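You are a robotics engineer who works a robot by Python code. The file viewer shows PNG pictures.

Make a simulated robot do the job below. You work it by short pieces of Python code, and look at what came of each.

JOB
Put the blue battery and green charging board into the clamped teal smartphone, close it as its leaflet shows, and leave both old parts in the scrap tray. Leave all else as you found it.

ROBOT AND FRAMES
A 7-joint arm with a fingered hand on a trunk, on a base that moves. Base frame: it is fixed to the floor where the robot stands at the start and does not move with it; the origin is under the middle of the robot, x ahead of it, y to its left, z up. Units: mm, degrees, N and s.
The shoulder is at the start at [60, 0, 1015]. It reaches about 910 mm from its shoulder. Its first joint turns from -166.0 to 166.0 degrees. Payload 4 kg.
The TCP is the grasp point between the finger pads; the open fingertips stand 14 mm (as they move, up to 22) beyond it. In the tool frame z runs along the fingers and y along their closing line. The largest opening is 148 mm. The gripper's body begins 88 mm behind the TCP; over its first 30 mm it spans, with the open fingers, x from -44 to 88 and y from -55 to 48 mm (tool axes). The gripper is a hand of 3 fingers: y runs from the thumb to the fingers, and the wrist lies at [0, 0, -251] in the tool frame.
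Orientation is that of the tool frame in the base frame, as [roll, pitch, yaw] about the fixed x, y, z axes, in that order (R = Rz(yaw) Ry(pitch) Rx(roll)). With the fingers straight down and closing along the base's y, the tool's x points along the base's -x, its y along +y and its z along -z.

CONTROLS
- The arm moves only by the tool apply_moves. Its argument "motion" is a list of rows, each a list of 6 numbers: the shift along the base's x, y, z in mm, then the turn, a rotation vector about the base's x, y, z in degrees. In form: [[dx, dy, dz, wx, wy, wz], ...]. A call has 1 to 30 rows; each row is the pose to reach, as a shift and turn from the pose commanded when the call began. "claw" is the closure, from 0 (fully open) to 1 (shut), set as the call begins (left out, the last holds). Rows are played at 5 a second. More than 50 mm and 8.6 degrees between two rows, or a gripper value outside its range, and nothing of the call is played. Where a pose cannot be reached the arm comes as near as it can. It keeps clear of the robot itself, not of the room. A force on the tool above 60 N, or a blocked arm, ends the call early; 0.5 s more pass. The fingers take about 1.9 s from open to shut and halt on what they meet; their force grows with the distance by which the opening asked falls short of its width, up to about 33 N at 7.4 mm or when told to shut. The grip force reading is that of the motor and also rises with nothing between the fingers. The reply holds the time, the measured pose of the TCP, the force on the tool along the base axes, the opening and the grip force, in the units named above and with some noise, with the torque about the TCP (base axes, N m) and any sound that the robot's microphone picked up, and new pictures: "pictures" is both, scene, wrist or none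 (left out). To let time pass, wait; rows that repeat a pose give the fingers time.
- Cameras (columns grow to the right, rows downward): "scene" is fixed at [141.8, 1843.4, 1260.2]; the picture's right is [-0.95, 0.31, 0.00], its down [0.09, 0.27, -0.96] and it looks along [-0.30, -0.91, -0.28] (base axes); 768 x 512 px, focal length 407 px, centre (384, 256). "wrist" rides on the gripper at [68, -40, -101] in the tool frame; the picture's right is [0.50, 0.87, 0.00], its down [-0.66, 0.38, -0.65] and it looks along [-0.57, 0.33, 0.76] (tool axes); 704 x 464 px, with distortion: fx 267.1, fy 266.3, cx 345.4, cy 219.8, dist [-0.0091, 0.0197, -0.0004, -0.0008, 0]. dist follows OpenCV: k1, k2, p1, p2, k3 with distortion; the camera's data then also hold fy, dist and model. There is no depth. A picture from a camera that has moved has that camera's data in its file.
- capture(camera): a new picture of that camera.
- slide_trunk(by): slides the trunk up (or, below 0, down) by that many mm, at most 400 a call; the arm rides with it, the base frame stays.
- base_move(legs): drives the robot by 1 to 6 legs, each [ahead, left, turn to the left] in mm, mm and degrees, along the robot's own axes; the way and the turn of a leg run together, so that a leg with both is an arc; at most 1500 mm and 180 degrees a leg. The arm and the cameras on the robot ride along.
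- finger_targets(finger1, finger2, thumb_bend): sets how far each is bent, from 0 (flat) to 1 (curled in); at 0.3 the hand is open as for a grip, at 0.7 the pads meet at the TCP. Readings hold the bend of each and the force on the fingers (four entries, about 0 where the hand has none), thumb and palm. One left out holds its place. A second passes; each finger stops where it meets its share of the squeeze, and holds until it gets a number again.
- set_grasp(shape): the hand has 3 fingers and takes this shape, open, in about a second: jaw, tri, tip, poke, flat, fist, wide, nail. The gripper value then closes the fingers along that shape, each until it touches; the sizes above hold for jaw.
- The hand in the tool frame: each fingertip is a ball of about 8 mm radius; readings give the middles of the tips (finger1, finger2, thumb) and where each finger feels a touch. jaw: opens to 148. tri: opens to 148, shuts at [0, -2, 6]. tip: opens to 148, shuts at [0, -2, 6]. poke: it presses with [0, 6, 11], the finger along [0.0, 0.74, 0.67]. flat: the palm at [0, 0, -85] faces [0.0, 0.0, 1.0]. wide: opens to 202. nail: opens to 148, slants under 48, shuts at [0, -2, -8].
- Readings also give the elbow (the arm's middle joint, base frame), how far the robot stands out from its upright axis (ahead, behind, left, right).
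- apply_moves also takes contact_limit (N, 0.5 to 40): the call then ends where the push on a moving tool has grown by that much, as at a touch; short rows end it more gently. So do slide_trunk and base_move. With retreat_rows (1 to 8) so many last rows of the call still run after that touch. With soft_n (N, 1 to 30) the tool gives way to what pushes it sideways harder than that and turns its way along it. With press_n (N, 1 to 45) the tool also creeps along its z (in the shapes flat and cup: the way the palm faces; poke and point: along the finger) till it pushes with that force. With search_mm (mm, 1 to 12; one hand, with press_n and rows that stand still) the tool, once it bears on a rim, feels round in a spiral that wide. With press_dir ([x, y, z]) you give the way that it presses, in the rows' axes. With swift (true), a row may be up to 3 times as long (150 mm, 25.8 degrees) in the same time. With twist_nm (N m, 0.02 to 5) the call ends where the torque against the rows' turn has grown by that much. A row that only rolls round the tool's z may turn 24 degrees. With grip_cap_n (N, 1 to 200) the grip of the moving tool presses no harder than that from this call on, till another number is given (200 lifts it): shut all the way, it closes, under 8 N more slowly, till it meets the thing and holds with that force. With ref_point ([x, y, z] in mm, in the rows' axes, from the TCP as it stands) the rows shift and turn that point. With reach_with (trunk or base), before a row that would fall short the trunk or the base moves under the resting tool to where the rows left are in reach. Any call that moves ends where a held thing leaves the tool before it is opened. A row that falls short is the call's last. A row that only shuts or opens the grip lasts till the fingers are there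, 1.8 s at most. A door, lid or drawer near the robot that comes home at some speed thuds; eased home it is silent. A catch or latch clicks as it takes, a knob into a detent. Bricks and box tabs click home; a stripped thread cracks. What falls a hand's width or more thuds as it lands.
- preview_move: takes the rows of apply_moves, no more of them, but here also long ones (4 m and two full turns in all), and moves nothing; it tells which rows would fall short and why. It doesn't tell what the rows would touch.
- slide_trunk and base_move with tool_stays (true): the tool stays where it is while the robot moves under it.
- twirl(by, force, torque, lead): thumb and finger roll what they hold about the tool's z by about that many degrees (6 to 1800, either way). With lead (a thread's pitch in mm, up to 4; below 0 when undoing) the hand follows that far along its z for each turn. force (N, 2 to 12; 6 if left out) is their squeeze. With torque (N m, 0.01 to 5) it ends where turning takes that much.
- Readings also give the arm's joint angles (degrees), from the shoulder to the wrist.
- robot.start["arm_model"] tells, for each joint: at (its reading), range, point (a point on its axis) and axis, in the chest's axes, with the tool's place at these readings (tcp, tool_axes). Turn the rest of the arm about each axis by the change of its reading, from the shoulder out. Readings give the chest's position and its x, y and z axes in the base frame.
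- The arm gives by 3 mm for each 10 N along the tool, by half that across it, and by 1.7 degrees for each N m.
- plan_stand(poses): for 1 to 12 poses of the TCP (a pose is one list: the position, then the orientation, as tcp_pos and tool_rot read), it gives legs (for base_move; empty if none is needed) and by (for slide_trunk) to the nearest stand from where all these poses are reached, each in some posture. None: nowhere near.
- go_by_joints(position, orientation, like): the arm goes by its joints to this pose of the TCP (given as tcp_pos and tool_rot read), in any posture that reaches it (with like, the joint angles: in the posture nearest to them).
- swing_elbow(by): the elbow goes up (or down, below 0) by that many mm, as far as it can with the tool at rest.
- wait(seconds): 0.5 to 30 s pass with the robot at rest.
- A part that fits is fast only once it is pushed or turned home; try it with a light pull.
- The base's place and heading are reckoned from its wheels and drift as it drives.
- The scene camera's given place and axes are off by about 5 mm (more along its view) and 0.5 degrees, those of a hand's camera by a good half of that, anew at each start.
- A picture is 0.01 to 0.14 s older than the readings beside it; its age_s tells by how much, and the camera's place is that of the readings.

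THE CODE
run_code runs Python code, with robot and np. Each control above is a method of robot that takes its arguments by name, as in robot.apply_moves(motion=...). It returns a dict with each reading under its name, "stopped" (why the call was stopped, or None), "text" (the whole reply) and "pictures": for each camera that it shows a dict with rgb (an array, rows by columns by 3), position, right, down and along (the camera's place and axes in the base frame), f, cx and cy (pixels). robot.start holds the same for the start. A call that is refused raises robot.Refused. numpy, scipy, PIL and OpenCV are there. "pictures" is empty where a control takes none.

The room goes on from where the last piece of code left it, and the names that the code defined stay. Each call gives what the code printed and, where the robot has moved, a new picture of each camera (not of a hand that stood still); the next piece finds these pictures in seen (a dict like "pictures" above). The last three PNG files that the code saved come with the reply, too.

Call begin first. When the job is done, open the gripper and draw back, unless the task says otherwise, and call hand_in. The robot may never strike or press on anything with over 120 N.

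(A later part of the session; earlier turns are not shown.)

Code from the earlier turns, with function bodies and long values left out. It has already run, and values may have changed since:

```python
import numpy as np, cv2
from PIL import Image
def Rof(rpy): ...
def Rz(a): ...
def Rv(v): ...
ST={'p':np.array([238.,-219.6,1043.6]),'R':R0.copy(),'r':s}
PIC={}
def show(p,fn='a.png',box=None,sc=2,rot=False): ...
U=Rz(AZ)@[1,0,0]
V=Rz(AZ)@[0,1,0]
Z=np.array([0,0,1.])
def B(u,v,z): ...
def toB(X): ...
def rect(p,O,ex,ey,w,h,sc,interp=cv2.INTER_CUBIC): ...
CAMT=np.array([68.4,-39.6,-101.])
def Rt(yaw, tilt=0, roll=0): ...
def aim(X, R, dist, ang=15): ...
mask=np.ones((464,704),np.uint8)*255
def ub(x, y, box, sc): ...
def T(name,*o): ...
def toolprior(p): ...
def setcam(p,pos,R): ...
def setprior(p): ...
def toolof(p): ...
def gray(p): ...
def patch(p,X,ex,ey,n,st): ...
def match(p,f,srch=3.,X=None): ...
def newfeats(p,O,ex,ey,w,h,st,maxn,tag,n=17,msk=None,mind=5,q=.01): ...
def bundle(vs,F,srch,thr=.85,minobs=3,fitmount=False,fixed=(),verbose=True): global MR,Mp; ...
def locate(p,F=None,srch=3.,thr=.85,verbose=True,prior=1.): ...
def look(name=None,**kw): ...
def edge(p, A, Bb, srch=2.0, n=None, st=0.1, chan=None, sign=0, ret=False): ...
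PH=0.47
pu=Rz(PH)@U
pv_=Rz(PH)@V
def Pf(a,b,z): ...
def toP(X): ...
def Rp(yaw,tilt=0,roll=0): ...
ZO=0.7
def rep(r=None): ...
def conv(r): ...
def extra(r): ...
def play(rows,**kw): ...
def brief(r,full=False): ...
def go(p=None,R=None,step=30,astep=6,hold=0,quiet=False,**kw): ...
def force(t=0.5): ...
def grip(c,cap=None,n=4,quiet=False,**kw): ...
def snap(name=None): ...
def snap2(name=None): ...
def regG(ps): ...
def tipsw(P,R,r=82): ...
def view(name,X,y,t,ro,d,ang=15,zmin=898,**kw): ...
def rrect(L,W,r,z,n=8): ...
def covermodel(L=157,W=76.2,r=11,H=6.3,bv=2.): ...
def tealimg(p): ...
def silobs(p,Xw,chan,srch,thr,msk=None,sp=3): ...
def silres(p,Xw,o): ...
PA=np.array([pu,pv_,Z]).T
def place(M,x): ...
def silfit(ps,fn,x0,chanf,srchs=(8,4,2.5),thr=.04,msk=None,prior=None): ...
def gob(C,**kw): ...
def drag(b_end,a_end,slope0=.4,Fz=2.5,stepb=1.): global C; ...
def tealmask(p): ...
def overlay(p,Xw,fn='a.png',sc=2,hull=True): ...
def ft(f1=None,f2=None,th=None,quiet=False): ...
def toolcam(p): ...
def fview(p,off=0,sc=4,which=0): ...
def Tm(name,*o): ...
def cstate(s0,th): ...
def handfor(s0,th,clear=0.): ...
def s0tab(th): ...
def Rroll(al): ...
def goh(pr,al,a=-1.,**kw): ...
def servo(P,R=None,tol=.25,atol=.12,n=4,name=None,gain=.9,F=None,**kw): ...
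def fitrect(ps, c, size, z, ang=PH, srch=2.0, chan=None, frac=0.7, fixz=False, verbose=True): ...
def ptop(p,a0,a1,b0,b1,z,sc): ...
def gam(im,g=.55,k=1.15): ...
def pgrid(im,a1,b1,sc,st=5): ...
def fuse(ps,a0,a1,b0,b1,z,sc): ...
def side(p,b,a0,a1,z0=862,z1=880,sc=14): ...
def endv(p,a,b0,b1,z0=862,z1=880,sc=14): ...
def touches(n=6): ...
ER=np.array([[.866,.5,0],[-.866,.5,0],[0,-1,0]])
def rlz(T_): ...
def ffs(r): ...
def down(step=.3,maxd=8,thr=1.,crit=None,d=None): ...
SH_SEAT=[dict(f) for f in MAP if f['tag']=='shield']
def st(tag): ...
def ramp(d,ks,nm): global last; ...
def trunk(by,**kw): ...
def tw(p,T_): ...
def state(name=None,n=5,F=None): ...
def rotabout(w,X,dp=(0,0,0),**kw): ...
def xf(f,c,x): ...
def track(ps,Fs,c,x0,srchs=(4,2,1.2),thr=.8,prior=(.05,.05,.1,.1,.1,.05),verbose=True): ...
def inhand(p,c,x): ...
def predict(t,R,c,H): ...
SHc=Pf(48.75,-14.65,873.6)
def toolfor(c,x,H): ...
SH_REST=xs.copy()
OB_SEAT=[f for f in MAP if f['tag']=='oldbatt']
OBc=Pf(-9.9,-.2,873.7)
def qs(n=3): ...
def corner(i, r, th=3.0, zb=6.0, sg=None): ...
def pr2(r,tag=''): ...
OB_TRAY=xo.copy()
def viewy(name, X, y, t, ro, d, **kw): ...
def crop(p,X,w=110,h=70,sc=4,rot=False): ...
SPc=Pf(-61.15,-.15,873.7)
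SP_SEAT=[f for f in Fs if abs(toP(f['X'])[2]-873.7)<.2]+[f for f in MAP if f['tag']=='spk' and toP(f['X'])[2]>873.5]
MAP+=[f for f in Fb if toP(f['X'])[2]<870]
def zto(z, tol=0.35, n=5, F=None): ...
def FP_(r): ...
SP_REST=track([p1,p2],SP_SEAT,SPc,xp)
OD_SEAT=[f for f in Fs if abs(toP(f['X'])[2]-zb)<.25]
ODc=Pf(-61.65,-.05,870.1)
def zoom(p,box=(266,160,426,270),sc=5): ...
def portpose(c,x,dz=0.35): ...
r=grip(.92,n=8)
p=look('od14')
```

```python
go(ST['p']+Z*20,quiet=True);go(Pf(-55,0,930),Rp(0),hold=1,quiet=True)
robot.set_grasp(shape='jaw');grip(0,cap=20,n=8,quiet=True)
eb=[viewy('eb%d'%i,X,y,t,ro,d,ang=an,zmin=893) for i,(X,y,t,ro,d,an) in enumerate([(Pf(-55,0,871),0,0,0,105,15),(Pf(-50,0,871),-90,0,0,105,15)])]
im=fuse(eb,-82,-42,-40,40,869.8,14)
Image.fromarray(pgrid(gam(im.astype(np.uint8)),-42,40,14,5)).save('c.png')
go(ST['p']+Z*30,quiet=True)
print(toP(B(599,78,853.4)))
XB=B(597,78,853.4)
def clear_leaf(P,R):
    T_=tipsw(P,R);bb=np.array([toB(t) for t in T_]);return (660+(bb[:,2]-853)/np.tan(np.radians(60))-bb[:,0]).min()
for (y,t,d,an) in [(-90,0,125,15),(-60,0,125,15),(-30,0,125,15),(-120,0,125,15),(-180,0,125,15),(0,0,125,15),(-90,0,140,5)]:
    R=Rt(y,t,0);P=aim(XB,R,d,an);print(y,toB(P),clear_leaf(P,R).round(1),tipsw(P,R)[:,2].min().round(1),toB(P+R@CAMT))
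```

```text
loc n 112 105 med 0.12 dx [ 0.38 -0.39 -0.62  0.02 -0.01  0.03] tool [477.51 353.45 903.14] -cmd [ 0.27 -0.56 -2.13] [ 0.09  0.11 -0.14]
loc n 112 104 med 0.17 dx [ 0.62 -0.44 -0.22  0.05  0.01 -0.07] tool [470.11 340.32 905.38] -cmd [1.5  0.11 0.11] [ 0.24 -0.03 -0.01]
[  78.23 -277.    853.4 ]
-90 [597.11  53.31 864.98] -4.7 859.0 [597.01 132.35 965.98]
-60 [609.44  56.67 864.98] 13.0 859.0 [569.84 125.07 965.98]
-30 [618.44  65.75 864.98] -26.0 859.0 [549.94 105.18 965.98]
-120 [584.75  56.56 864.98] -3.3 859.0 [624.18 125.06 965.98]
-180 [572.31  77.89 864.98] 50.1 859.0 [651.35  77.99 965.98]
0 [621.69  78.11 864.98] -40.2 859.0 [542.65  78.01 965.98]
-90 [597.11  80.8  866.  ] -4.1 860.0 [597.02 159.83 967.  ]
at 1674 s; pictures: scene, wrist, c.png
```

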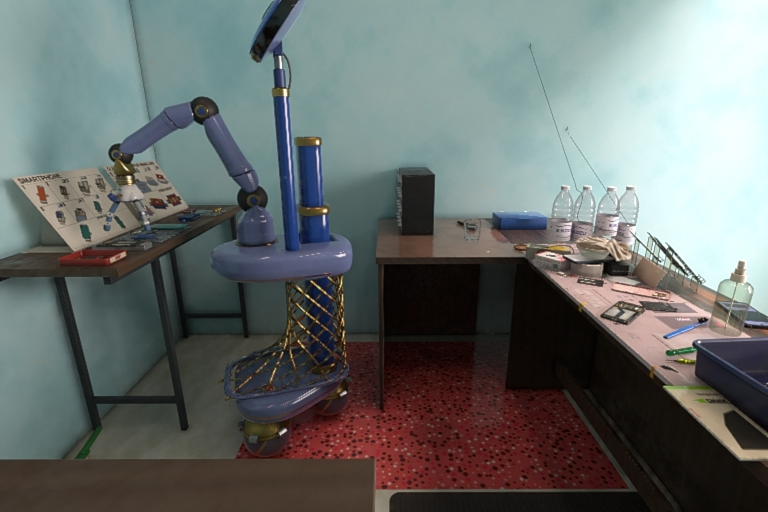

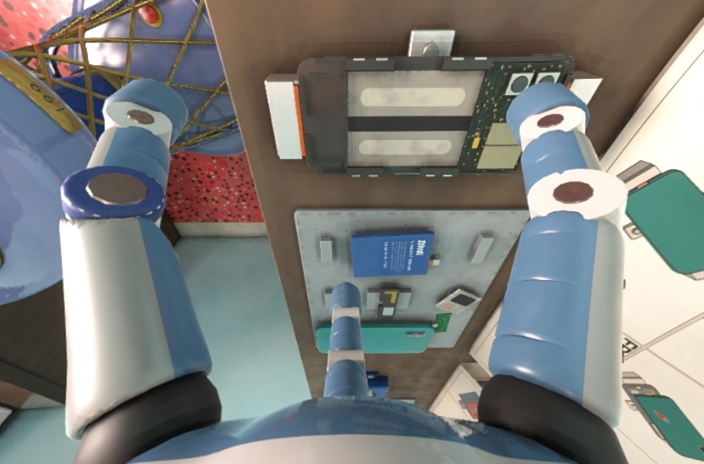

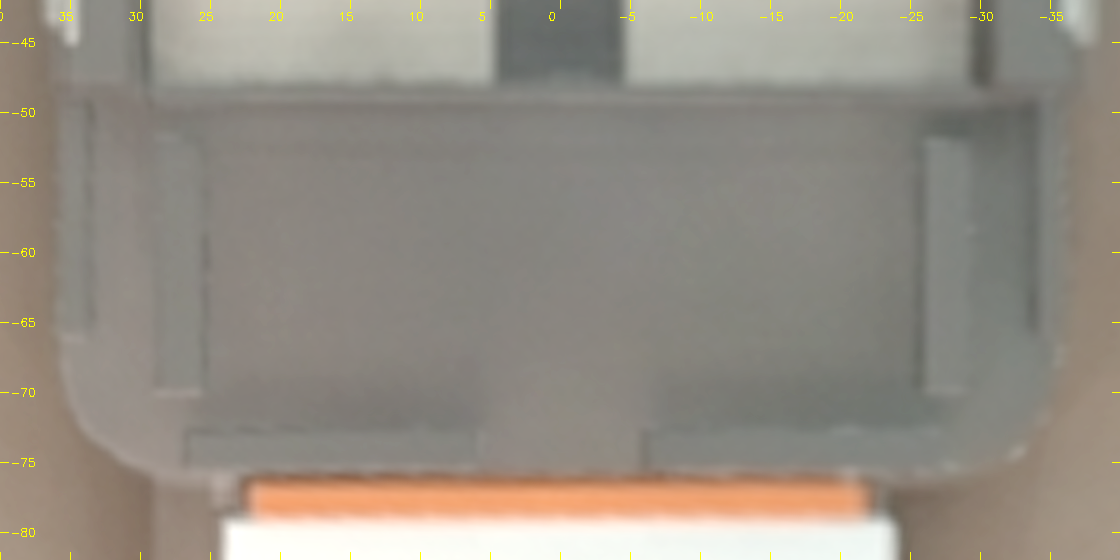

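```python
robot.set_grasp(shape='nail');grip(.68,cap=20,n=8,quiet=True)
go(B(560,200,930),Rp(-90),quiet=True)
nb=[]
for i,(y,off,z) in enumerate([(-90,(0,-12),885),(-135,(-10,-10),885),(-180,(-14,0),885),(-45,(8,-8),885),(0,(10,0),888)]):
    P=B(595+off[0],78+off[1],z)
    go(P+Z*6,Rp(y),quiet=True);go(P,hold=2,quiet=True);nb.append(look('nb%d'%i))
ST['yaw']=0
def btop(p,u0,u1,v0,v1,z,sc): return rect(p,B(u1,v1,z),-V,-U,v1-v0,u1-u0,sc)
ims=[pgrid(gam(btop(p,565,625,40,120,853.4,8),.7,1.05),625,120,8,10) for p in nb]
ims.append(np.zeros_like(ims[0]))
Image.fromarray(np.vstack([np.hstack(ims[:3]),np.hstack(ims[3:])])).save('a.png')
show(nb[0],'b.png',sc=2)
```

```text
loc n 8 6 med 0.34 dx [-0.27  0.37  0.13  0.02  0.01 -0.03] tool [595.45  65.39 885.24] -cmd [ 0.45 -0.61  0.24] [0.03 0.01 0.02]
loc n 7 3 med 0.82 dx [-0.29  0.32  0.23  0.01  0.   -0.04] tool [586.84  67.18 885.08] -cmd [ 1.84 -0.82  0.08] [ 0.06  0.02 -0.04]
loc n 12 4 med 1.0 dx [ 0.01  0.29  0.78  0.03  0.01 -0.02] tool [580.86  77.58 884.62] -cmd [-0.14 -0.42 -0.38] [ 0.12 -0.18 -0.06]
loc n 10 6 med 0.24 dx [ 0.02 -0.08  0.01  0.   -0.01 -0.01] tool [603.77  69.34 884.32] -cmd [ 0.77 -0.66 -0.68] [-0.15  0.02  0.16]
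loc n 20 13 med 0.22 dx [-0.55 -0.59 -0.56 -0.02  0.03 -0.03] tool [605.59  77.93 887.14] -cmd [ 0.59 -0.07 -0.86] [-0.18 -0.13 -0.37]
at 1699 s; pictures: scene, wrist, a.png, b.png
```

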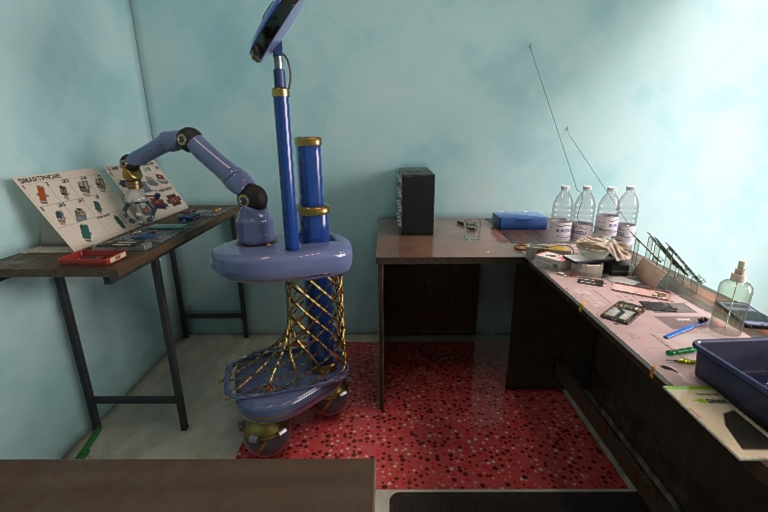

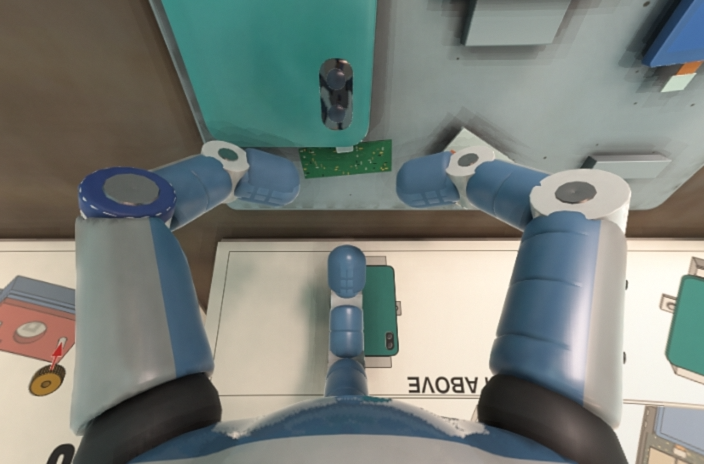

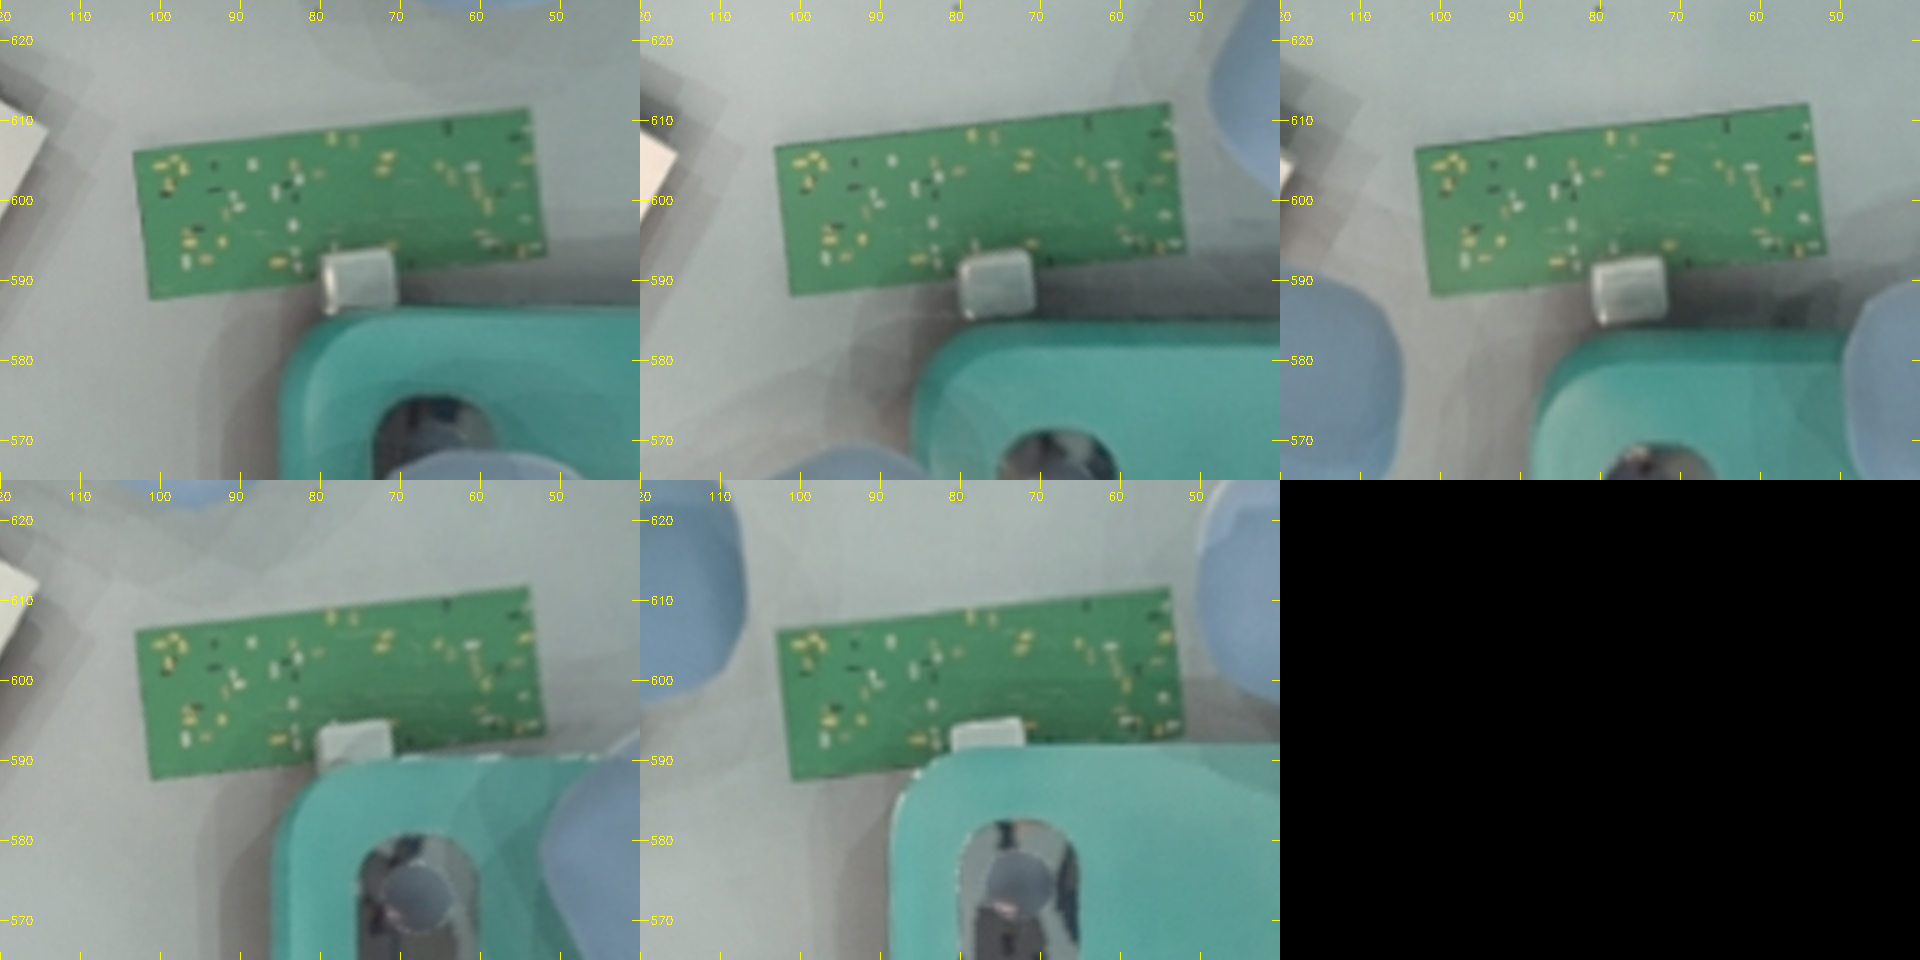

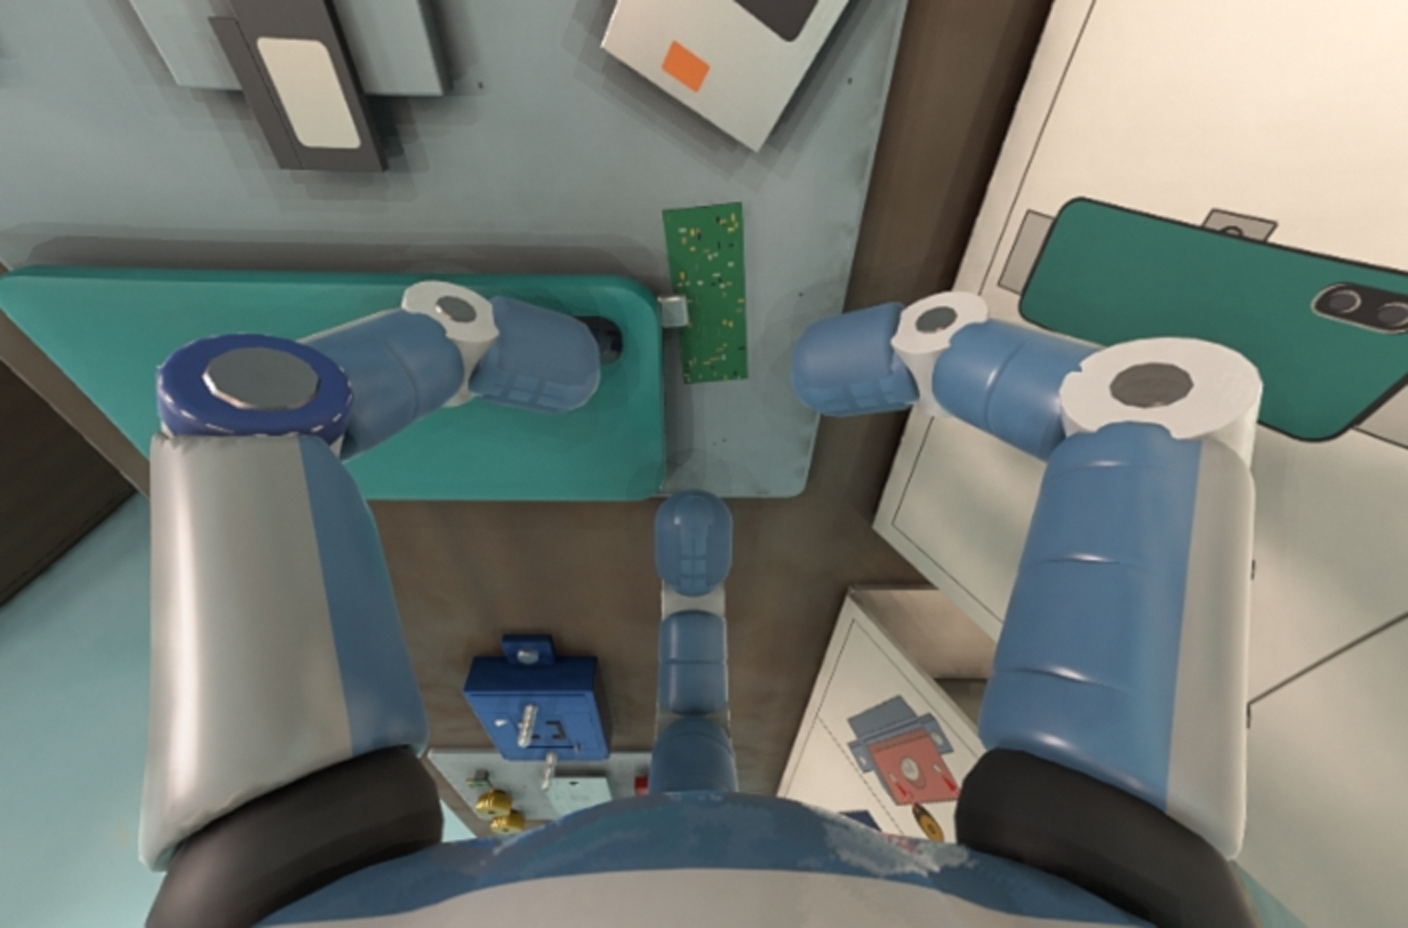

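```python
def onboard(f):
    q=toB(f['X']);return 584<q[0]<614 and 49<q[1]<106 and q[2]<858
print('map feats on board',sum(onboard(f) for f in MAP))
MAP=[f for f in MAP if not onboard(f)]
full=np.full_like(mask,255)
Fn=newfeats(nb[0],B(614,106,853.4),-V,-U,57,29,.33,60,'nb',msk=full,mind=2.5,q=.003)
ca,sa=np.cos(np.radians(6.2)),np.sin(np.radians(6.2))
def inb(f):
    q=toB(f['X'])[:2]-[599.5,77.5];x,y=q@[ca,sa],q@[-sa,ca];return abs(x)<10.5 and abs(y)<26 and not(x<-3 and abs(y)<8) and not (x<-7 and y<8)
Fn=[f for f in Fn if inb(f)]
Fl=[]
for q in nb[:3]:
    Fl+=newfeats(q,B(650,190,852.5),-V,-U,190,110,.5,50,'mat',msk=full,mind=5,q=.002)
def free_mat(f):
    q=toB(f['X'])
    return not(583<q[0]<618 and 45<q[1]<110) and not (q[0]<596 and q[1]<96) and not(570<q[0]<634 and 108<q[1]<175)
Fl=[f for f in Fl if free_mat(f)]
Fsh=[dict(xf(f,SHc,SH_REST),tag='shrest') for f in SH_SEAT];Fsp=[dict(xf(f,SPc,SP_REST),tag='sprest') for f in SP_SEAT]
MAP+=Fsh+Fsp
for q in nb: locate(q)
out=bundle(nb+[PIC['sh11'],PIC['sh12']],Fn+Fl,2.,thr=.8)
Fn=[f for f in out if f['tag']=='nb'];Fl=[f for f in out if f['tag']=='mat']
print(np.sort([toB(f['X'])[2] for f in Fn]).round(2));print(np.array([toB(f['X']) for f in Fl]).round(1).tolist())
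```

```text
map feats on board 8
loc n 17 10 med 0.42 dx [0.02 0.58 0.29 0.02 0.02 0.04] tool [595.74  65.68 885.41] -cmd [ 0.74 -0.32  0.41] [0.03 0.03 0.1 ]
loc n 20 15 med 0.29 dx [-0.01  0.5   0.18  0.02  0.    0.07] tool [587.15  67.36 885.03] -cmd [ 2.15 -0.64  0.03] [0.08 0.03 0.08]
loc n 32 22 med 0.3 dx [0.25 0.3  0.86 0.01 0.03 0.03] tool [581.06  77.55 884.72] -cmd [ 0.06 -0.45 -0.28] [ 0.09 -0.17 -0.01]
loc n 15 9 med 0.4 dx [-0.03  0.39  0.26  0.02 -0.02 -0.04] tool [603.53  69.75 884.55] -cmd [ 0.53 -0.25 -0.45] [-0.13  0.02  0.12]
loc n 16 12 med 0.11 dx [-0.58 -0.57 -0.59 -0.02  0.02 -0.04] tool [605.56  77.94 887.13] -cmd [ 0.56 -0.06 -0.87] [-0.18 -0.14 -0.37]
feats 76 34 32 obs 189 med px 0.069 mount [ 66.44 -39.63 -98.99] [-40.93   0.06  59.69] [32 30 31 29 31 18 18]
[852.94 853.1  853.12 853.18 853.19 853.22 853.38 853.4  853.43 853.46 853.49 853.55 853.56 853.57 853.57 853.57 853.59 853.59 853.59 853.59 853.6
 853.6  853.61 853.62 853.67 853.67 853.69 853.85]
[[550.8, 125.4, 852.7], [633.7, 4.4, 852.8], [623.7, 80.6, 852.6], [598.0, 186.6, 852.7]]
at 1699 s; pictures: none, as the robot has not moved
```

```python
MAP+=[f for f in Fl if toB(f['X'])[0]<631]
mask0=mask;mask=full
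zb=853.55
xb=fitrect(nb,(599.5,77.5),(19,49.8),zb,ang=6.2,srch=1.2,frac=.45,fixz=True)
xb2=fitrect(nb[:3],(599.5,77.5),(19,49.8),zb,ang=6.2,srch=1.2,frac=.9,fixz=True)
xq=fitrect(nb[:3],(590,76.3),(7.4,8.5),856.3,ang=6.2,srch=.9,frac=.6,fixz=True)
mask=mask0
xb=xb2
cB=B(xb[0],xb[1],zb);xn=np.r_[(cB-ODc)@PA,0,0,xb[4]-PH];print(xn)
Rn=PA@Rof(xn[3:6])@PA.T
def unxf(f,c,x):
    R=(PA@Rof(x[3:6])@PA.T).T;g=dict(f);g['X']=c+R@(f['X']-c-PA@x[:3])
    for k in('ex','ey','n'): g[k]=R@f[k]
    return g
NB_SEAT=[unxf(f,ODc,xn) for f in Fn if abs(toB(f['X'])[2]-zb)<.2]
print(len(NB_SEAT),'port in seat frame',toP(ODc+Rn.T@(B(xq[0],xq[1],856.3)-cB)))
for q in nb: track(q,NB_SEAT,ODc,xn)
def nbinfo(x):
    R=PA@Rof(x[3:6])@PA.T;c=ODc+PA@x[:3];print('board centre',toB(c).round(1),'angle',round(x[5]+PH,1),'port',toB(c+R@(pu*-9.65)).round(1));return c,R
# capsule model of the fingers for clearance checks
def fpts(r,shape):
    if shape=='nail': J=[(r,-8,7.8),(r+24,-14.5,9),(r+38,-44,12)]
    else: J=[(r,6,7.8),(r+11,-17,9),(r+24,-48,12)]
    J=np.array(J,float);return np.vstack([J[k]+(J[k+1]-J[k])*s for k in(0,1) for s in np.linspace(0,1,7)])
def dbox(q,c,h,ang=0,rad=0):
    d=Rz(-ang)@(q-np.array(c));e=np.abs(d)-np.array(h)+[rad,rad,0]
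    xy=np.linalg.norm(np.maximum(e[:2],0))+min(e[:2].max(),0)-rad
    return np.hypot(max(xy,0),max(e[2],0))+min(max(xy,e[2]),0)
OBST={'cover':((509.6,50,862.6),(77.5,38.1,3.2),.5,10),'longrest':((530.6,51.3,858),(50,22,5),0,0),'shield':((602.3,141.5,860.5),(19.6,17.8,1.1),60.7,0),'sq':((602,141.9,856),(11,10,3.3),0,0),'spk':((520,140.2,861),(10.7,29,1.7),0,0),'mid':((520,141.2,856),(25,17,3.3),0,0),'batt':((513.5,222.5,861.7),(37.5,29,2.4),4.1,2),'farn':((601.4,227,856),(5.5,18,3.3),0,0),'n1':((451.3,225.7,856),(5.5,15,3.3),0,0),'n2':((452,140.8,856),(5.5,15,3.3),0,0)}
def clearance(P,R,rs,shape,skip=()):
    out=[]
    for i in range(3):
        best=(99,'')
        for r_,z_,rad in fpts(rs[i],shape):
            q=toB(P+R@(ER[i]*r_+np.array([0,0,z_])))-[0,0,ZO]
            for n,o in OBST.items():
                if n not in skip: best=min(best,(dbox(q,*o)-rad,n))
            best=min(best,((660+(q[2]-853)/np.tan(np.radians(60))-q[0])*.866-rad,'leaf'))
        out.append((round(best[0],1),best[1]))
    return out
def fingerpose(i,az,t,X,r=45):
    # jaw shape: finger i points (outward) along bench azimuth az, hand leans t toward it, nail edge centre at X
    R=Rt(az-[120,0,240][i]+(360 if i==2 and az<20 else 0));e=Rz(az)@U;R=Rv(np.cross(Z,e)*t)@R
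    c=ER[i]*(r-.5)+np.array([0,0,15.1]);return X+Z*ZO-R@c,R
c,Rb=nbinfo(xn)
for s in(-28.5,-10):
    P,R=fingerpose(1,-90+6,15,c+Rb@(pv_*s+pu*1.5)-Z*.85);print(toB(P),clearance(P,R,[45]*3,'jaw'))
```

```text
rect [600.02  77.73  18.75  49.81   6.39 853.55] n 20 med 0.07
rect [600.11  77.74  19.04  49.82   6.35 853.55] n 12 med 0.05
rect [590.44  76.59   7.32   8.67   6.09 856.3 ] n 12 med 0.02
[ 140.99 -277.22  -16.55    0.      0.      5.88]
21 port in seat frame [-71.39  -0.12 872.85]
track d(a,b,z,rx,ry,rz) [ 140.99 -277.21  -16.53    0.01   -0.07    5.89] n 21 med 0.01
track d(a,b,z,rx,ry,rz) [ 141.02 -277.19  -16.45   -0.01    0.12    5.9 ] n 20 med 0.05
track d(a,b,z,rx,ry,rz) [ 141.08 -277.21  -16.3    -0.52   -0.28    6.06] n 20 med 0.05
track d(a,b,z,rx,ry,rz) [ 140.99 -277.2   -16.55   -0.08    0.28    5.88] n 21 med 0.04
track d(a,b,z,rx,ry,rz) [ 140.95 -277.2   -16.47   -0.69   -0.51    5.66] n 20 med 0.05
board centre [600.1  77.7 853.6] angle 6.4 port [590.5  76.7 853.6]
[600.67  88.44 879.5 ] [(np.float64(22.6), 'shield'), (np.float64(10.1), 'cover'), (np.float64(15.2), 'cover')]
[598.62 106.83 879.5 ] [(np.float64(14.6), 'shield'), (np.float64(8.2), 'cover'), (np.float64(15.4), 'mid')]
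at 1699 s; pictures: none, as the robot has not moved
```

```python
go(B(550,90,925),Rp(-45),quiet=True)
robot.set_grasp(shape='jaw');grip(.5,cap=20,n=8,quiet=True)
c,Rb=nbinfo(xn)
P,R=fingerpose(1,-90+6.3,15,c+Rb@(pv_*-28.5+pu*-.5)-Z*.85)
go(P+Z*30,R,quiet=True);go(P+Z*6,R,hold=2,quiet=True)
servo(P+Z*3.5,R,tol=.6,n=2)
r=down(.5,7,.4)
p=state('ps0');xn=track(p,NB_SEAT,ODc,xn);print(toB(p['t']),toB(P))
```

```text
board centre [600.1  77.7 853.6] angle 6.4 port [590.5  76.7 853.6]
servo 2 err [ 0.99  0.73 -0.25] [ 0.14  0.   -0.14] nin 21
tool [  77.09 -266.66  880.5 ] rot [-0.31  0.24  0.29] nin 21 F(f1,f2,th | a,b,z) [ 0.02  0.28  0.02 -0.16  0.03  0.22] gap 73.7
   f1 tip rlz [44.76 -0.67  6.3 ] tipP [ 112.83 -238.98  879.54] touchP [nan nan nan]
   f2 tip rlz [45.18  0.03  5.78] tipP [  81.41 -308.62  862.64] touchP [  81.69 -306.68  853.81]
   th tip rlz [45.3 -0.7  5.6] tipP [  35.36 -248.15  880.1 ] touchP [nan nan nan]
track d(a,b,z,rx,ry,rz) [ 140.89 -277.16  -16.18   -0.75    0.89    5.81] n 17 med 0.05
[597.77  88.34 880.5 ] [598.48  88.2  879.5 ]
at 1717 s; pictures: scene, wrist
```

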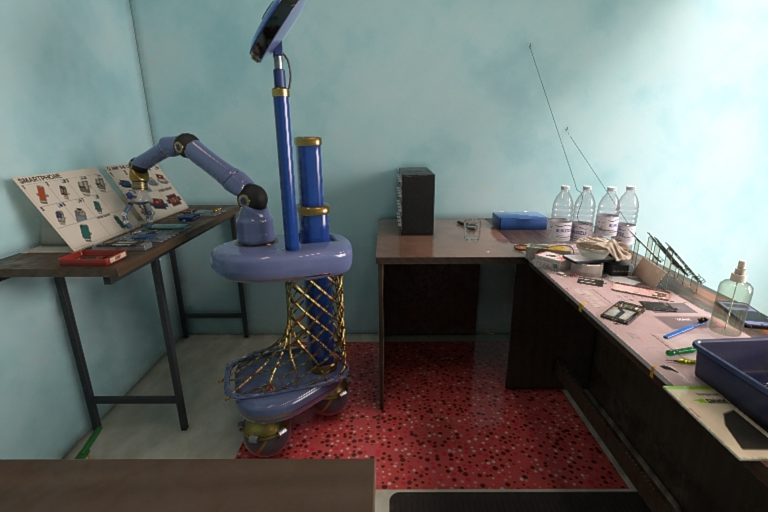

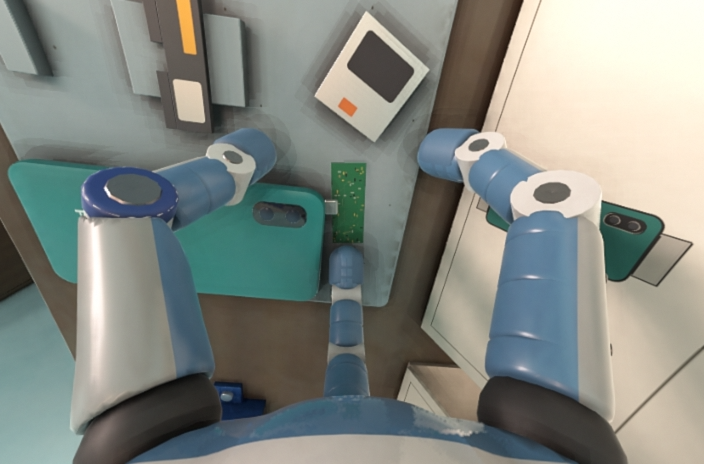

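```python
r=go(ST['p']-Z*.6,hold=2,quiet=True);print(FP_(r))
d=Rz(90)@U
for k in range(4):
    r=go(ST['p']+d*4.7,step=1.2,hold=2,quiet=True);p=look('ps1',verbose=False)
    xn=track(p,NB_SEAT,ODc,np.r_[xn[:2]+[0,3.5 if k else 1.2],-16.4,0,0,xn[5]],srchs=(5,2,1.2),prior=(.05,.05,2,1,1,.05));print(FP_(r),ffs(r));nbinfo(xn)
    if r['stopped'] or np.abs(FP_(r)).max()>5: break
```

```text
[-0.07 -0.43  0.98]
track d(a,b,z,rx,ry,rz) [ 140.8  -276.83  -16.16   -0.32   -0.36    5.79] n 17 med 0.07
[-0.   -0.65  1.22] [0.1 2.1 0. ]
board centre [599.9  78.1 853.9] angle 6.3 port [590.3  77.1 853.9]
track d(a,b,z,rx,ry,rz) [ 140.42 -271.78  -16.36    0.06   -0.04    5.53] n 16 med 0.07
[ 0.43 -0.02  0.48] [0.  0.9 0. ]
board centre [599.5  83.2 853.7] angle 6.0 port [589.9  82.2 853.7]
track d(a,b,z,rx,ry,rz) [ 139.96 -267.65  -16.29   -0.16   -0.28    5.74] n 17 med 0.05
[ 0.81 -0.67  2.66] [0.1 1.7 0. ]
board centre [599.   87.3 853.8] angle 6.2 port [589.4  86.3 853.8]
track d(a,b,z,rx,ry,rz) [ 139.68 -262.77  -16.28   -0.01    0.1     5.72] n 16 med 0.05
[-0.19 -0.01  0.35] [0.1 0.  0. ]
board centre [598.7  92.2 853.8] angle 6.2 port [589.1  91.1 853.8]
at 1726 s; pictures: scene, wrist
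```

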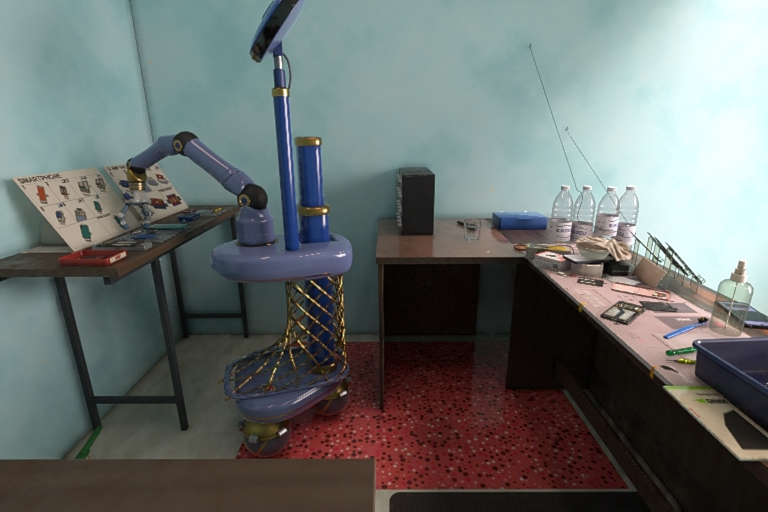

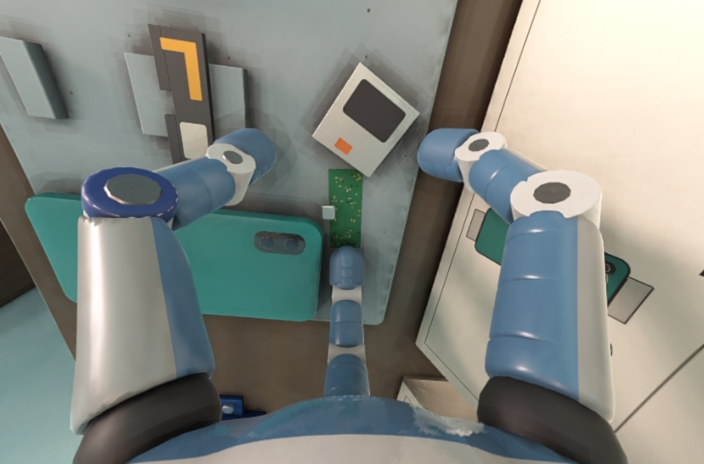

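```python
r=go(ST['p']+d*5,step=1.2,hold=2,quiet=True);p=look('ps2',verbose=False)
xn=track(p,NB_SEAT,ODc,np.r_[xn[:2]+[0,4.5],-16.4,0,0,xn[5]],srchs=(5,2,1.2),prior=(.05,.05,2,1,1,.05));c,Rb=nbinfo(xn)
go(ST['p']-d*2,hold=1,quiet=True);go(ST['p']+Z*25,step=8,hold=2,quiet=True)
p=look('ps3',verbose=False);xn=track(p,NB_SEAT,ODc,xn,prior=(.05,.05,2,1,1,.05));c,Rb=nbinfo(xn)
for i,az in((1,-174),(1,-190),(2,170),(2,160)):
  for t in(15,):
    for s,lat in((-17,1.5),(-17,3),(-3,1.5)):
        P,R=fingerpose(i,az,t,c+Rb@(pu*s+pv_*lat)+Z*0);print(i,az,t,s,lat,toB(P).round(0),clearance(P,R,[45]*3,'jaw'))
for uu,vv in((598,93),(601,93),(601,96),(604,94),(607,94)):
  for y in(-84,-90,-100):
    print(uu,vv,y,[(float(a),b) for a,b in clearance(B(uu,vv,854.2),Rt(y),[14.5]*3,'nail')])
```

```text
track d(a,b,z,rx,ry,rz) [ 139.34 -258.63  -16.35   -0.33    0.01    5.7 ] n 14 med 0.06
board centre [598.3  96.3 853.8] angle 6.2 port [588.7  95.3 853.8]
track d(a,b,z,rx,ry,rz) [ 139.41 -258.63  -16.52   -0.36    0.05    5.79] n 18 med 0.07
board centre [598.4  96.3 853.6] angle 6.3 port [588.8  95.3 853.6]
1 -174 15 -17 1.5 [620. 100. 880.] [(np.float64(16.5), 'leaf'), (np.float64(-1.3), 'cover'), (np.float64(15.4), 'shield')]
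1 -174 15 -17 3 [620. 102. 880.] [(np.float64(16.6), 'leaf'), (np.float64(0.2), 'cover'), (np.float64(14.9), 'shield')]
1 -174 15 -3 1.5 [634. 102. 880.] [(np.float64(4.4), 'leaf'), (np.float64(2.6), 'cover'), (np.float64(11.5), 'leaf')]
1 -190 15 -17 1.5 [620.  89. 880.] [(np.float64(26.4), 'leaf'), (np.float64(0.0), 'cover'), (np.float64(14.7), 'leaf')]
1 -190 15 -17 3 [620.  91. 880.] [(np.float64(26.5), 'leaf'), (np.float64(1.5), 'cover'), (np.float64(14.8), 'leaf')]
1 -190 15 -3 1.5 [634.  91. 880.] [(np.float64(14.3), 'leaf'), (np.float64(4.8), 'cover'), (np.float64(2.6), 'leaf')]
2 170 15 -17 1.5 [620.  89. 880.] [(np.float64(14.7), 'leaf'), (np.float64(26.4), 'leaf'), (np.float64(0.0), 'cover')]
2 170 15 -17 3 [620.  91. 880.] [(np.float64(14.8), 'leaf'), (np.float64(26.5), 'leaf'), (np.float64(1.5), 'cover')]
2 170 15 -3 1.5 [634.  91. 880.] [(np.float64(2.6), 'leaf'), (np.float64(14.3), 'leaf'), (np.float64(4.8), 'cover')]
2 160 15 -17 1.5 [618.  83. 880.] [(np.float64(11.4), 'leaf'), (np.float64(34.0), 'cover'), (np.float64(0.5), 'cover')]
2 160 15 -17 3 [618.  84. 880.] [(np.float64(11.5), 'leaf'), (np.float64(33.8), 'cover'), (np.float64(2.0), 'cover')]
2 160 15 -3 1.5 [632.  84. 880.] [(np.float64(-0.7), 'leaf'), (np.float64(22.4), 'leaf'), (np.float64(6.2), 'cover')]
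598 93 -84 [(4.4, 'shield'), (4.9, 'cover'), (3.9, 'cover')]
598 93 -90 [(6.7, 'shield'), (2.2, 'cover'), (5.4, 'cover')]
598 93 -100 [(9.9, 'shield'), (-4.2, 'cover'), (7.9, 'cover')]
601 93 -84 [(6.2, 'shield'), (7.9, 'cover'), (5.0, 'cover')]
601 93 -90 [(8.1, 'shield'), (5.1, 'cover'), (6.7, 'cover')]
601 93 -100 [(11.1, 'shield'), (-1.4, 'cover'), (8.4, 'shield')]
601 96 -84 [(3.8, 'shield'), (8.0, 'cover'), (7.8, 'cover')]
601 96 -90 [(5.7, 'shield'), (5.1, 'cover'), (9.4, 'cover')]
601 96 -100 [(8.3, 'shield'), (-1.4, 'cover'), (6.0, 'shield')]
604 94 -84 [(7.3, 'shield'), (10.9, 'cover'), (7.0, 'cover')]
604 94 -90 [(8.9, 'shield'), (8.1, 'cover'), (9.0, 'cover')]
604 94 -100 [(11.4, 'shield'), (1.5, 'cover'), (6.3, 'shield')]
607 94 -84 [(9.0, 'shield'), (13.9, 'cover'), (8.1, 'cover')]
607 94 -90 [(10.6, 'shield'), (11.1, 'cover'), (10.3, 'cover')]
607 94 -100 [(13.0, 'shield'), (4.4, 'cover'), (4.9, 'shield')]
at 1730 s; pictures: scene, wrist
```

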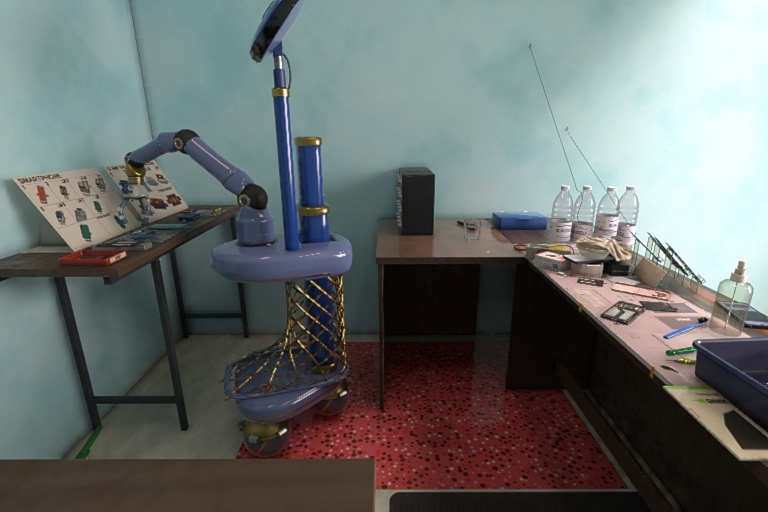

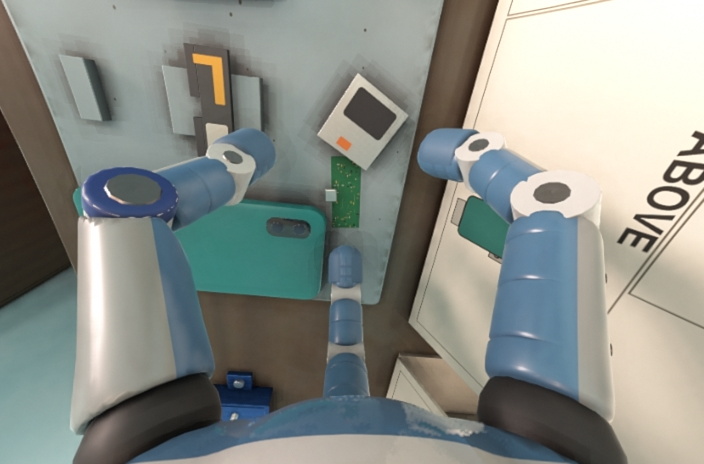

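```python
grip(.7,n=6,quiet=True)
az=165;X0=c+Rb@(pu*-17.3+pv_*4.5)+Z*1.0
P,R=fingerpose(2,az,20,X0,r=30);d=Rz(-10)@U
print(clearance(P,R,[30]*3,'jaw'),clearance(P+d*17,R,[30]*3,'jaw'))
go(P+Z*28,R,quiet=True);go(P+Z*8,R,hold=2,quiet=True)
servo(P+Z*5,R,tol=.6,n=2)
p=zto(P[2],tol=.4,n=3)
p=state('ps4');xn=track(p,NB_SEAT,ODc,xn,prior=(.05,.05,.5,1,1,.05));nbinfo(xn);print(toB(p['t']),toB(P))
```

```text
[(np.float64(14.9), 'shield'), (np.float64(19.6), 'cover'), (np.float64(3.3), 'cover')] [(np.float64(20.9), 'leaf'), (np.float64(32.5), 'leaf'), (np.float64(4.9), 'cover')]
servo 2 err [ 0.03  0.46 -0.24] [0.14 0.1  0.09] nin 9
zto 1 [  82.06 -262.38  879.56] [0.  0.1 0.1]
tool [  82.07 -262.36  879.49] rot [-0.16  0.19 -0.01] nin 5 F(f1,f2,th | a,b,z) [ 0.02  0.04  0.    0.11 -0.01 -0.08] gap 44.0
   f1 tip rlz [29.69 -0.17  5.8 ] tipP [ 104.18 -241.71  878.35] touchP [nan nan nan]
   f2 tip rlz [30.1   0.06  6.2 ] tipP [  90.73 -291.84  878.14] touchP [nan nan nan]
   th tip rlz [30.   0.1  5.2] tipP [  56.65 -255.23  863.62] touchP [nan nan nan]
track d(a,b,z,rx,ry,rz) [ 139.17 -258.51  -16.66   -0.06    0.22    5.71] n 18 med 0.05
board centre [598.1  96.4 853.4] angle 6.2 port [588.5  95.4 853.5]
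[602.72  92.68 879.49] [602.48  93.07 879.55]
at 1743 s; pictures: scene, wrist
```

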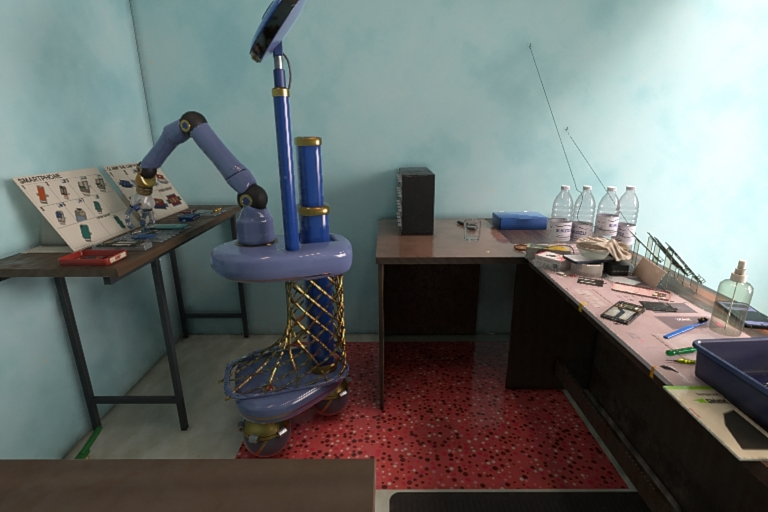

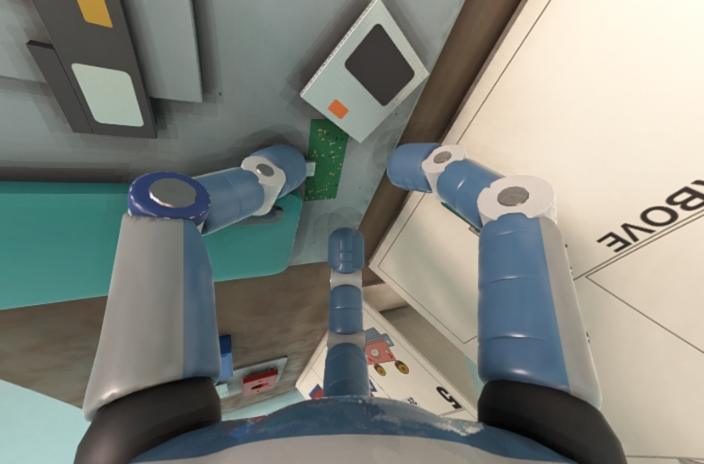

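```python
for k in range(6):
    r=go(ST['p']+d*3.3,step=1.1,hold=2,quiet=True);p=look('ps5',verbose=False)
    xn=track(p,NB_SEAT,ODc,np.r_[xn[:2]+[2.3 if k else 0,-.5],-16.55,0,0,xn[5]],srchs=(5,2,1.2),prior=(.05,.05,1,1,1,.05));print(FP_(r),ffs(r),toB(p['t']));c,Rb=nbinfo(xn)
    if r['stopped'] or ffs(r).max()>2 or toB(c+Rb@(pu*-9.65))[0]>601: break
```

```text
track d(a,b,z,rx,ry,rz) [ 140.52 -257.99  -16.73   -0.06    0.02    5.23] n 18 med 0.05
[ 0.19 -0.04 -0.29] [0.  0.  0.1] [605.12  92.44 878.75]
board centre [599.5  97.  853.4] angle 5.7 port [589.9  96.  853.4]
track d(a,b,z,rx,ry,rz) [ 143.35 -258.42  -16.71   -0.02    0.04    4.97] n 18 med 0.07
[-0.4   0.    0.39] [0.  0.  0.1] [608.32  91.72 878.74]
board centre [602.3  96.6 853.4] angle 5.4 port [592.7  95.6 853.4]
track d(a,b,z,rx,ry,rz) [ 146.49 -259.32  -15.76   -0.05   -4.19    4.69] n 17 med 0.06
[-0.45 -0.02  0.2 ] [0.  0.  0.1] [611.72  91.34 879.17]
board centre [605.5  95.7 854.3] angle 5.2 port [595.9  94.8 853.6]
track d(a,b,z,rx,ry,rz) [ 149.43 -259.77  -14.89   -0.09   -9.08    4.1 ] n 17 med 0.08
[ 0.51 -0.25  0.03] [0.1 0.  0.1] [615.05  90.11 879.41]
board centre [608.4  95.3 855.2] angle 4.6 port [598.9  94.5 853.7]
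track d(a,b,z,rx,ry,rz) [ 153.7  -259.81  -16.89    0.03    0.05    2.13] n 16 med 0.09
[-0.16 -0.14 -0.02] [0.1 0.  0. ] [618.9   90.32 879.02]
board centre [612.7  95.3 853.2] angle 2.6 port [603.   94.8 853.2]
at 1752 s; pictures: scene, wrist
```

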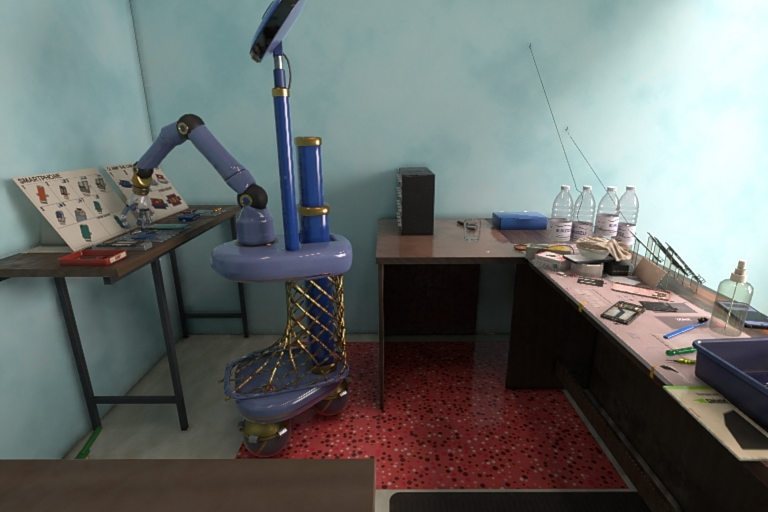

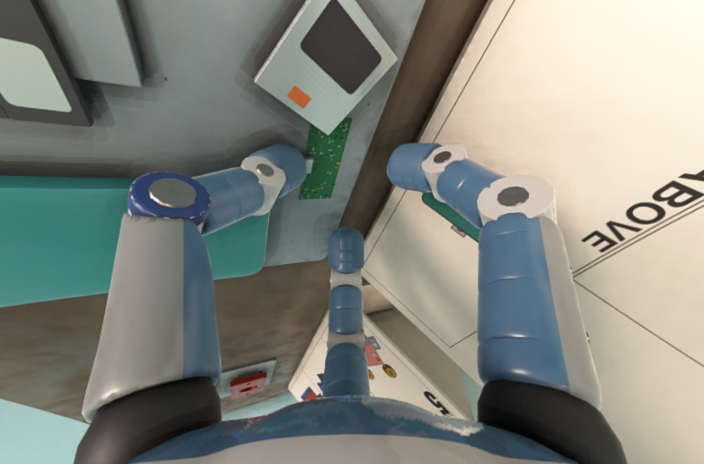

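```python
go(ST['p']-d*3,hold=1,quiet=True);go(ST['p']+Z*15,step=5,quiet=True);go(B(560,95,925),Rt(-87),quiet=True)
robot.set_grasp(shape='nail');grip(.72,cap=20,n=8,quiet=True)
go(B(603,92,880),Rt(-87),hold=2,quiet=True)
p=look('ng0');xn=track(p,NB_SEAT,ODc,xn,prior=(.05,.05,1,1,1,.05));c,Rb=nbinfo(xn)
grip(.91,n=6,quiet=True)
def portpose2(x,dz=.35):
    Rb=PA@Rof(x[3:6]*[0,0,1])@PA.T
    return ODc+PA@x[:3]+Rb@(pu*-9.7+pv_*.6+Z*dz),Rb@Rp(-90)
T0,R=portpose2(xn);print(toB(T0),clearance(T0,R,[15]*3,'nail'))
go(T0+Z*8,R,hold=2,quiet=True)
p=look('ng1');xn=track(p,NB_SEAT,ODc,xn,prior=(.05,.05,1,1,1,.05));c,Rb=nbinfo(xn)
```

```text
loc n 24 13 med 0.43 dx [-0.04 -0.29  0.92 -0.02  0.05  0.02] tool [603.1  90.9 880.5] -cmd [ 0.1 -1.1  0.5] [-0.08  0.11 -0.  ]
track d(a,b,z,rx,ry,rz) [ 153.87 -260.11  -16.45   -0.04    0.16    2.27] n 17 med 0.06
board centre [612.9  95.  853.7] angle 2.7 port [603.2  94.5 853.7]
[603.14  95.09 854.  ] [(np.float64(6.8), 'shield'), (np.float64(9.0), 'cover'), (np.float64(8.8), 'cover')]
loc n 26 11 med 0.72 dx [ 0.23  0.21 -0.6   0.01  0.03  0.07] tool [603.71  94.64 861.41] -cmd [ 0.57 -0.45 -0.59] [-0.07  0.07  0.25]
track d(a,b,z,rx,ry,rz) [ 153.93 -260.25  -16.65   -0.02    0.08    2.16] n 2 med 0.02
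board centre [612.9  94.8 853.4] angle 2.6 port [603.3  94.4 853.5]
at 1764 s; pictures: scene, wrist
```

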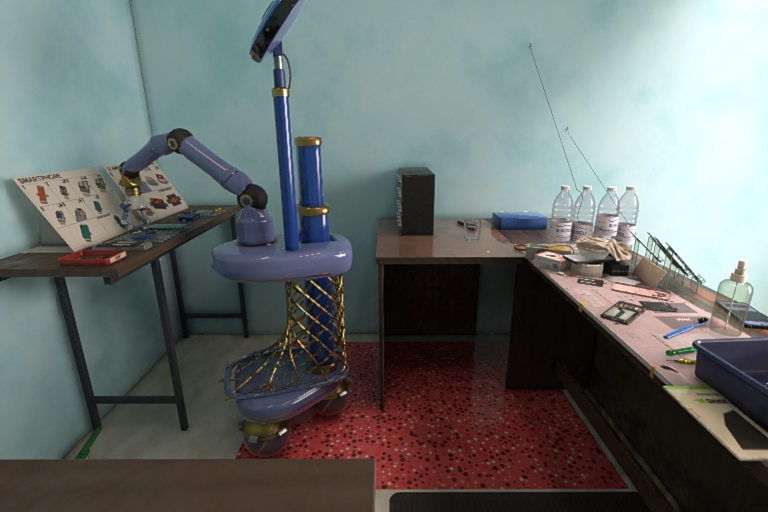

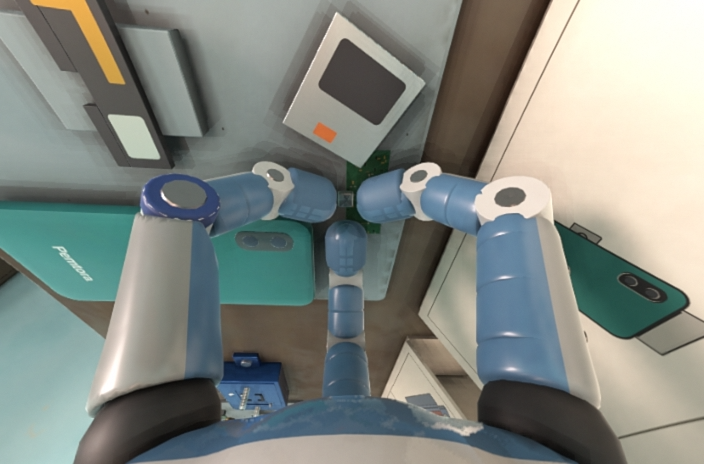

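```python
go(ST['p']-Z*4.5,step=2,hold=2,quiet=True)
r=down(.35,5,.5)
p=state('ng2');print(toB(p['t']))
```

```text
tool [  83.48 -260.61  854.12] rot [-0.06  0.02  0.24] nin 10 F(f1,f2,th | a,b,z) [ 1.86  1.1   0.08 -0.24  0.04  2.82] gap 13.1
   f1 tip rlz [14.78 -0.45 -8.38] tipP [  95.7  -252.28  861.78] touchP [  95.15 -252.95  853.64]
   f2 tip rlz [14.72 -0.05 -8.22] tipP [  84.18 -275.3   861.65] touchP [  84.12 -274.8   853.55]
   th tip rlz [15.3 -1.2 -7.9] tipP [  69.35 -254.6   861.32] touchP [nan nan nan]
[604.11  94.44 854.12]
at 1775 s; pictures: scene, wrist
```

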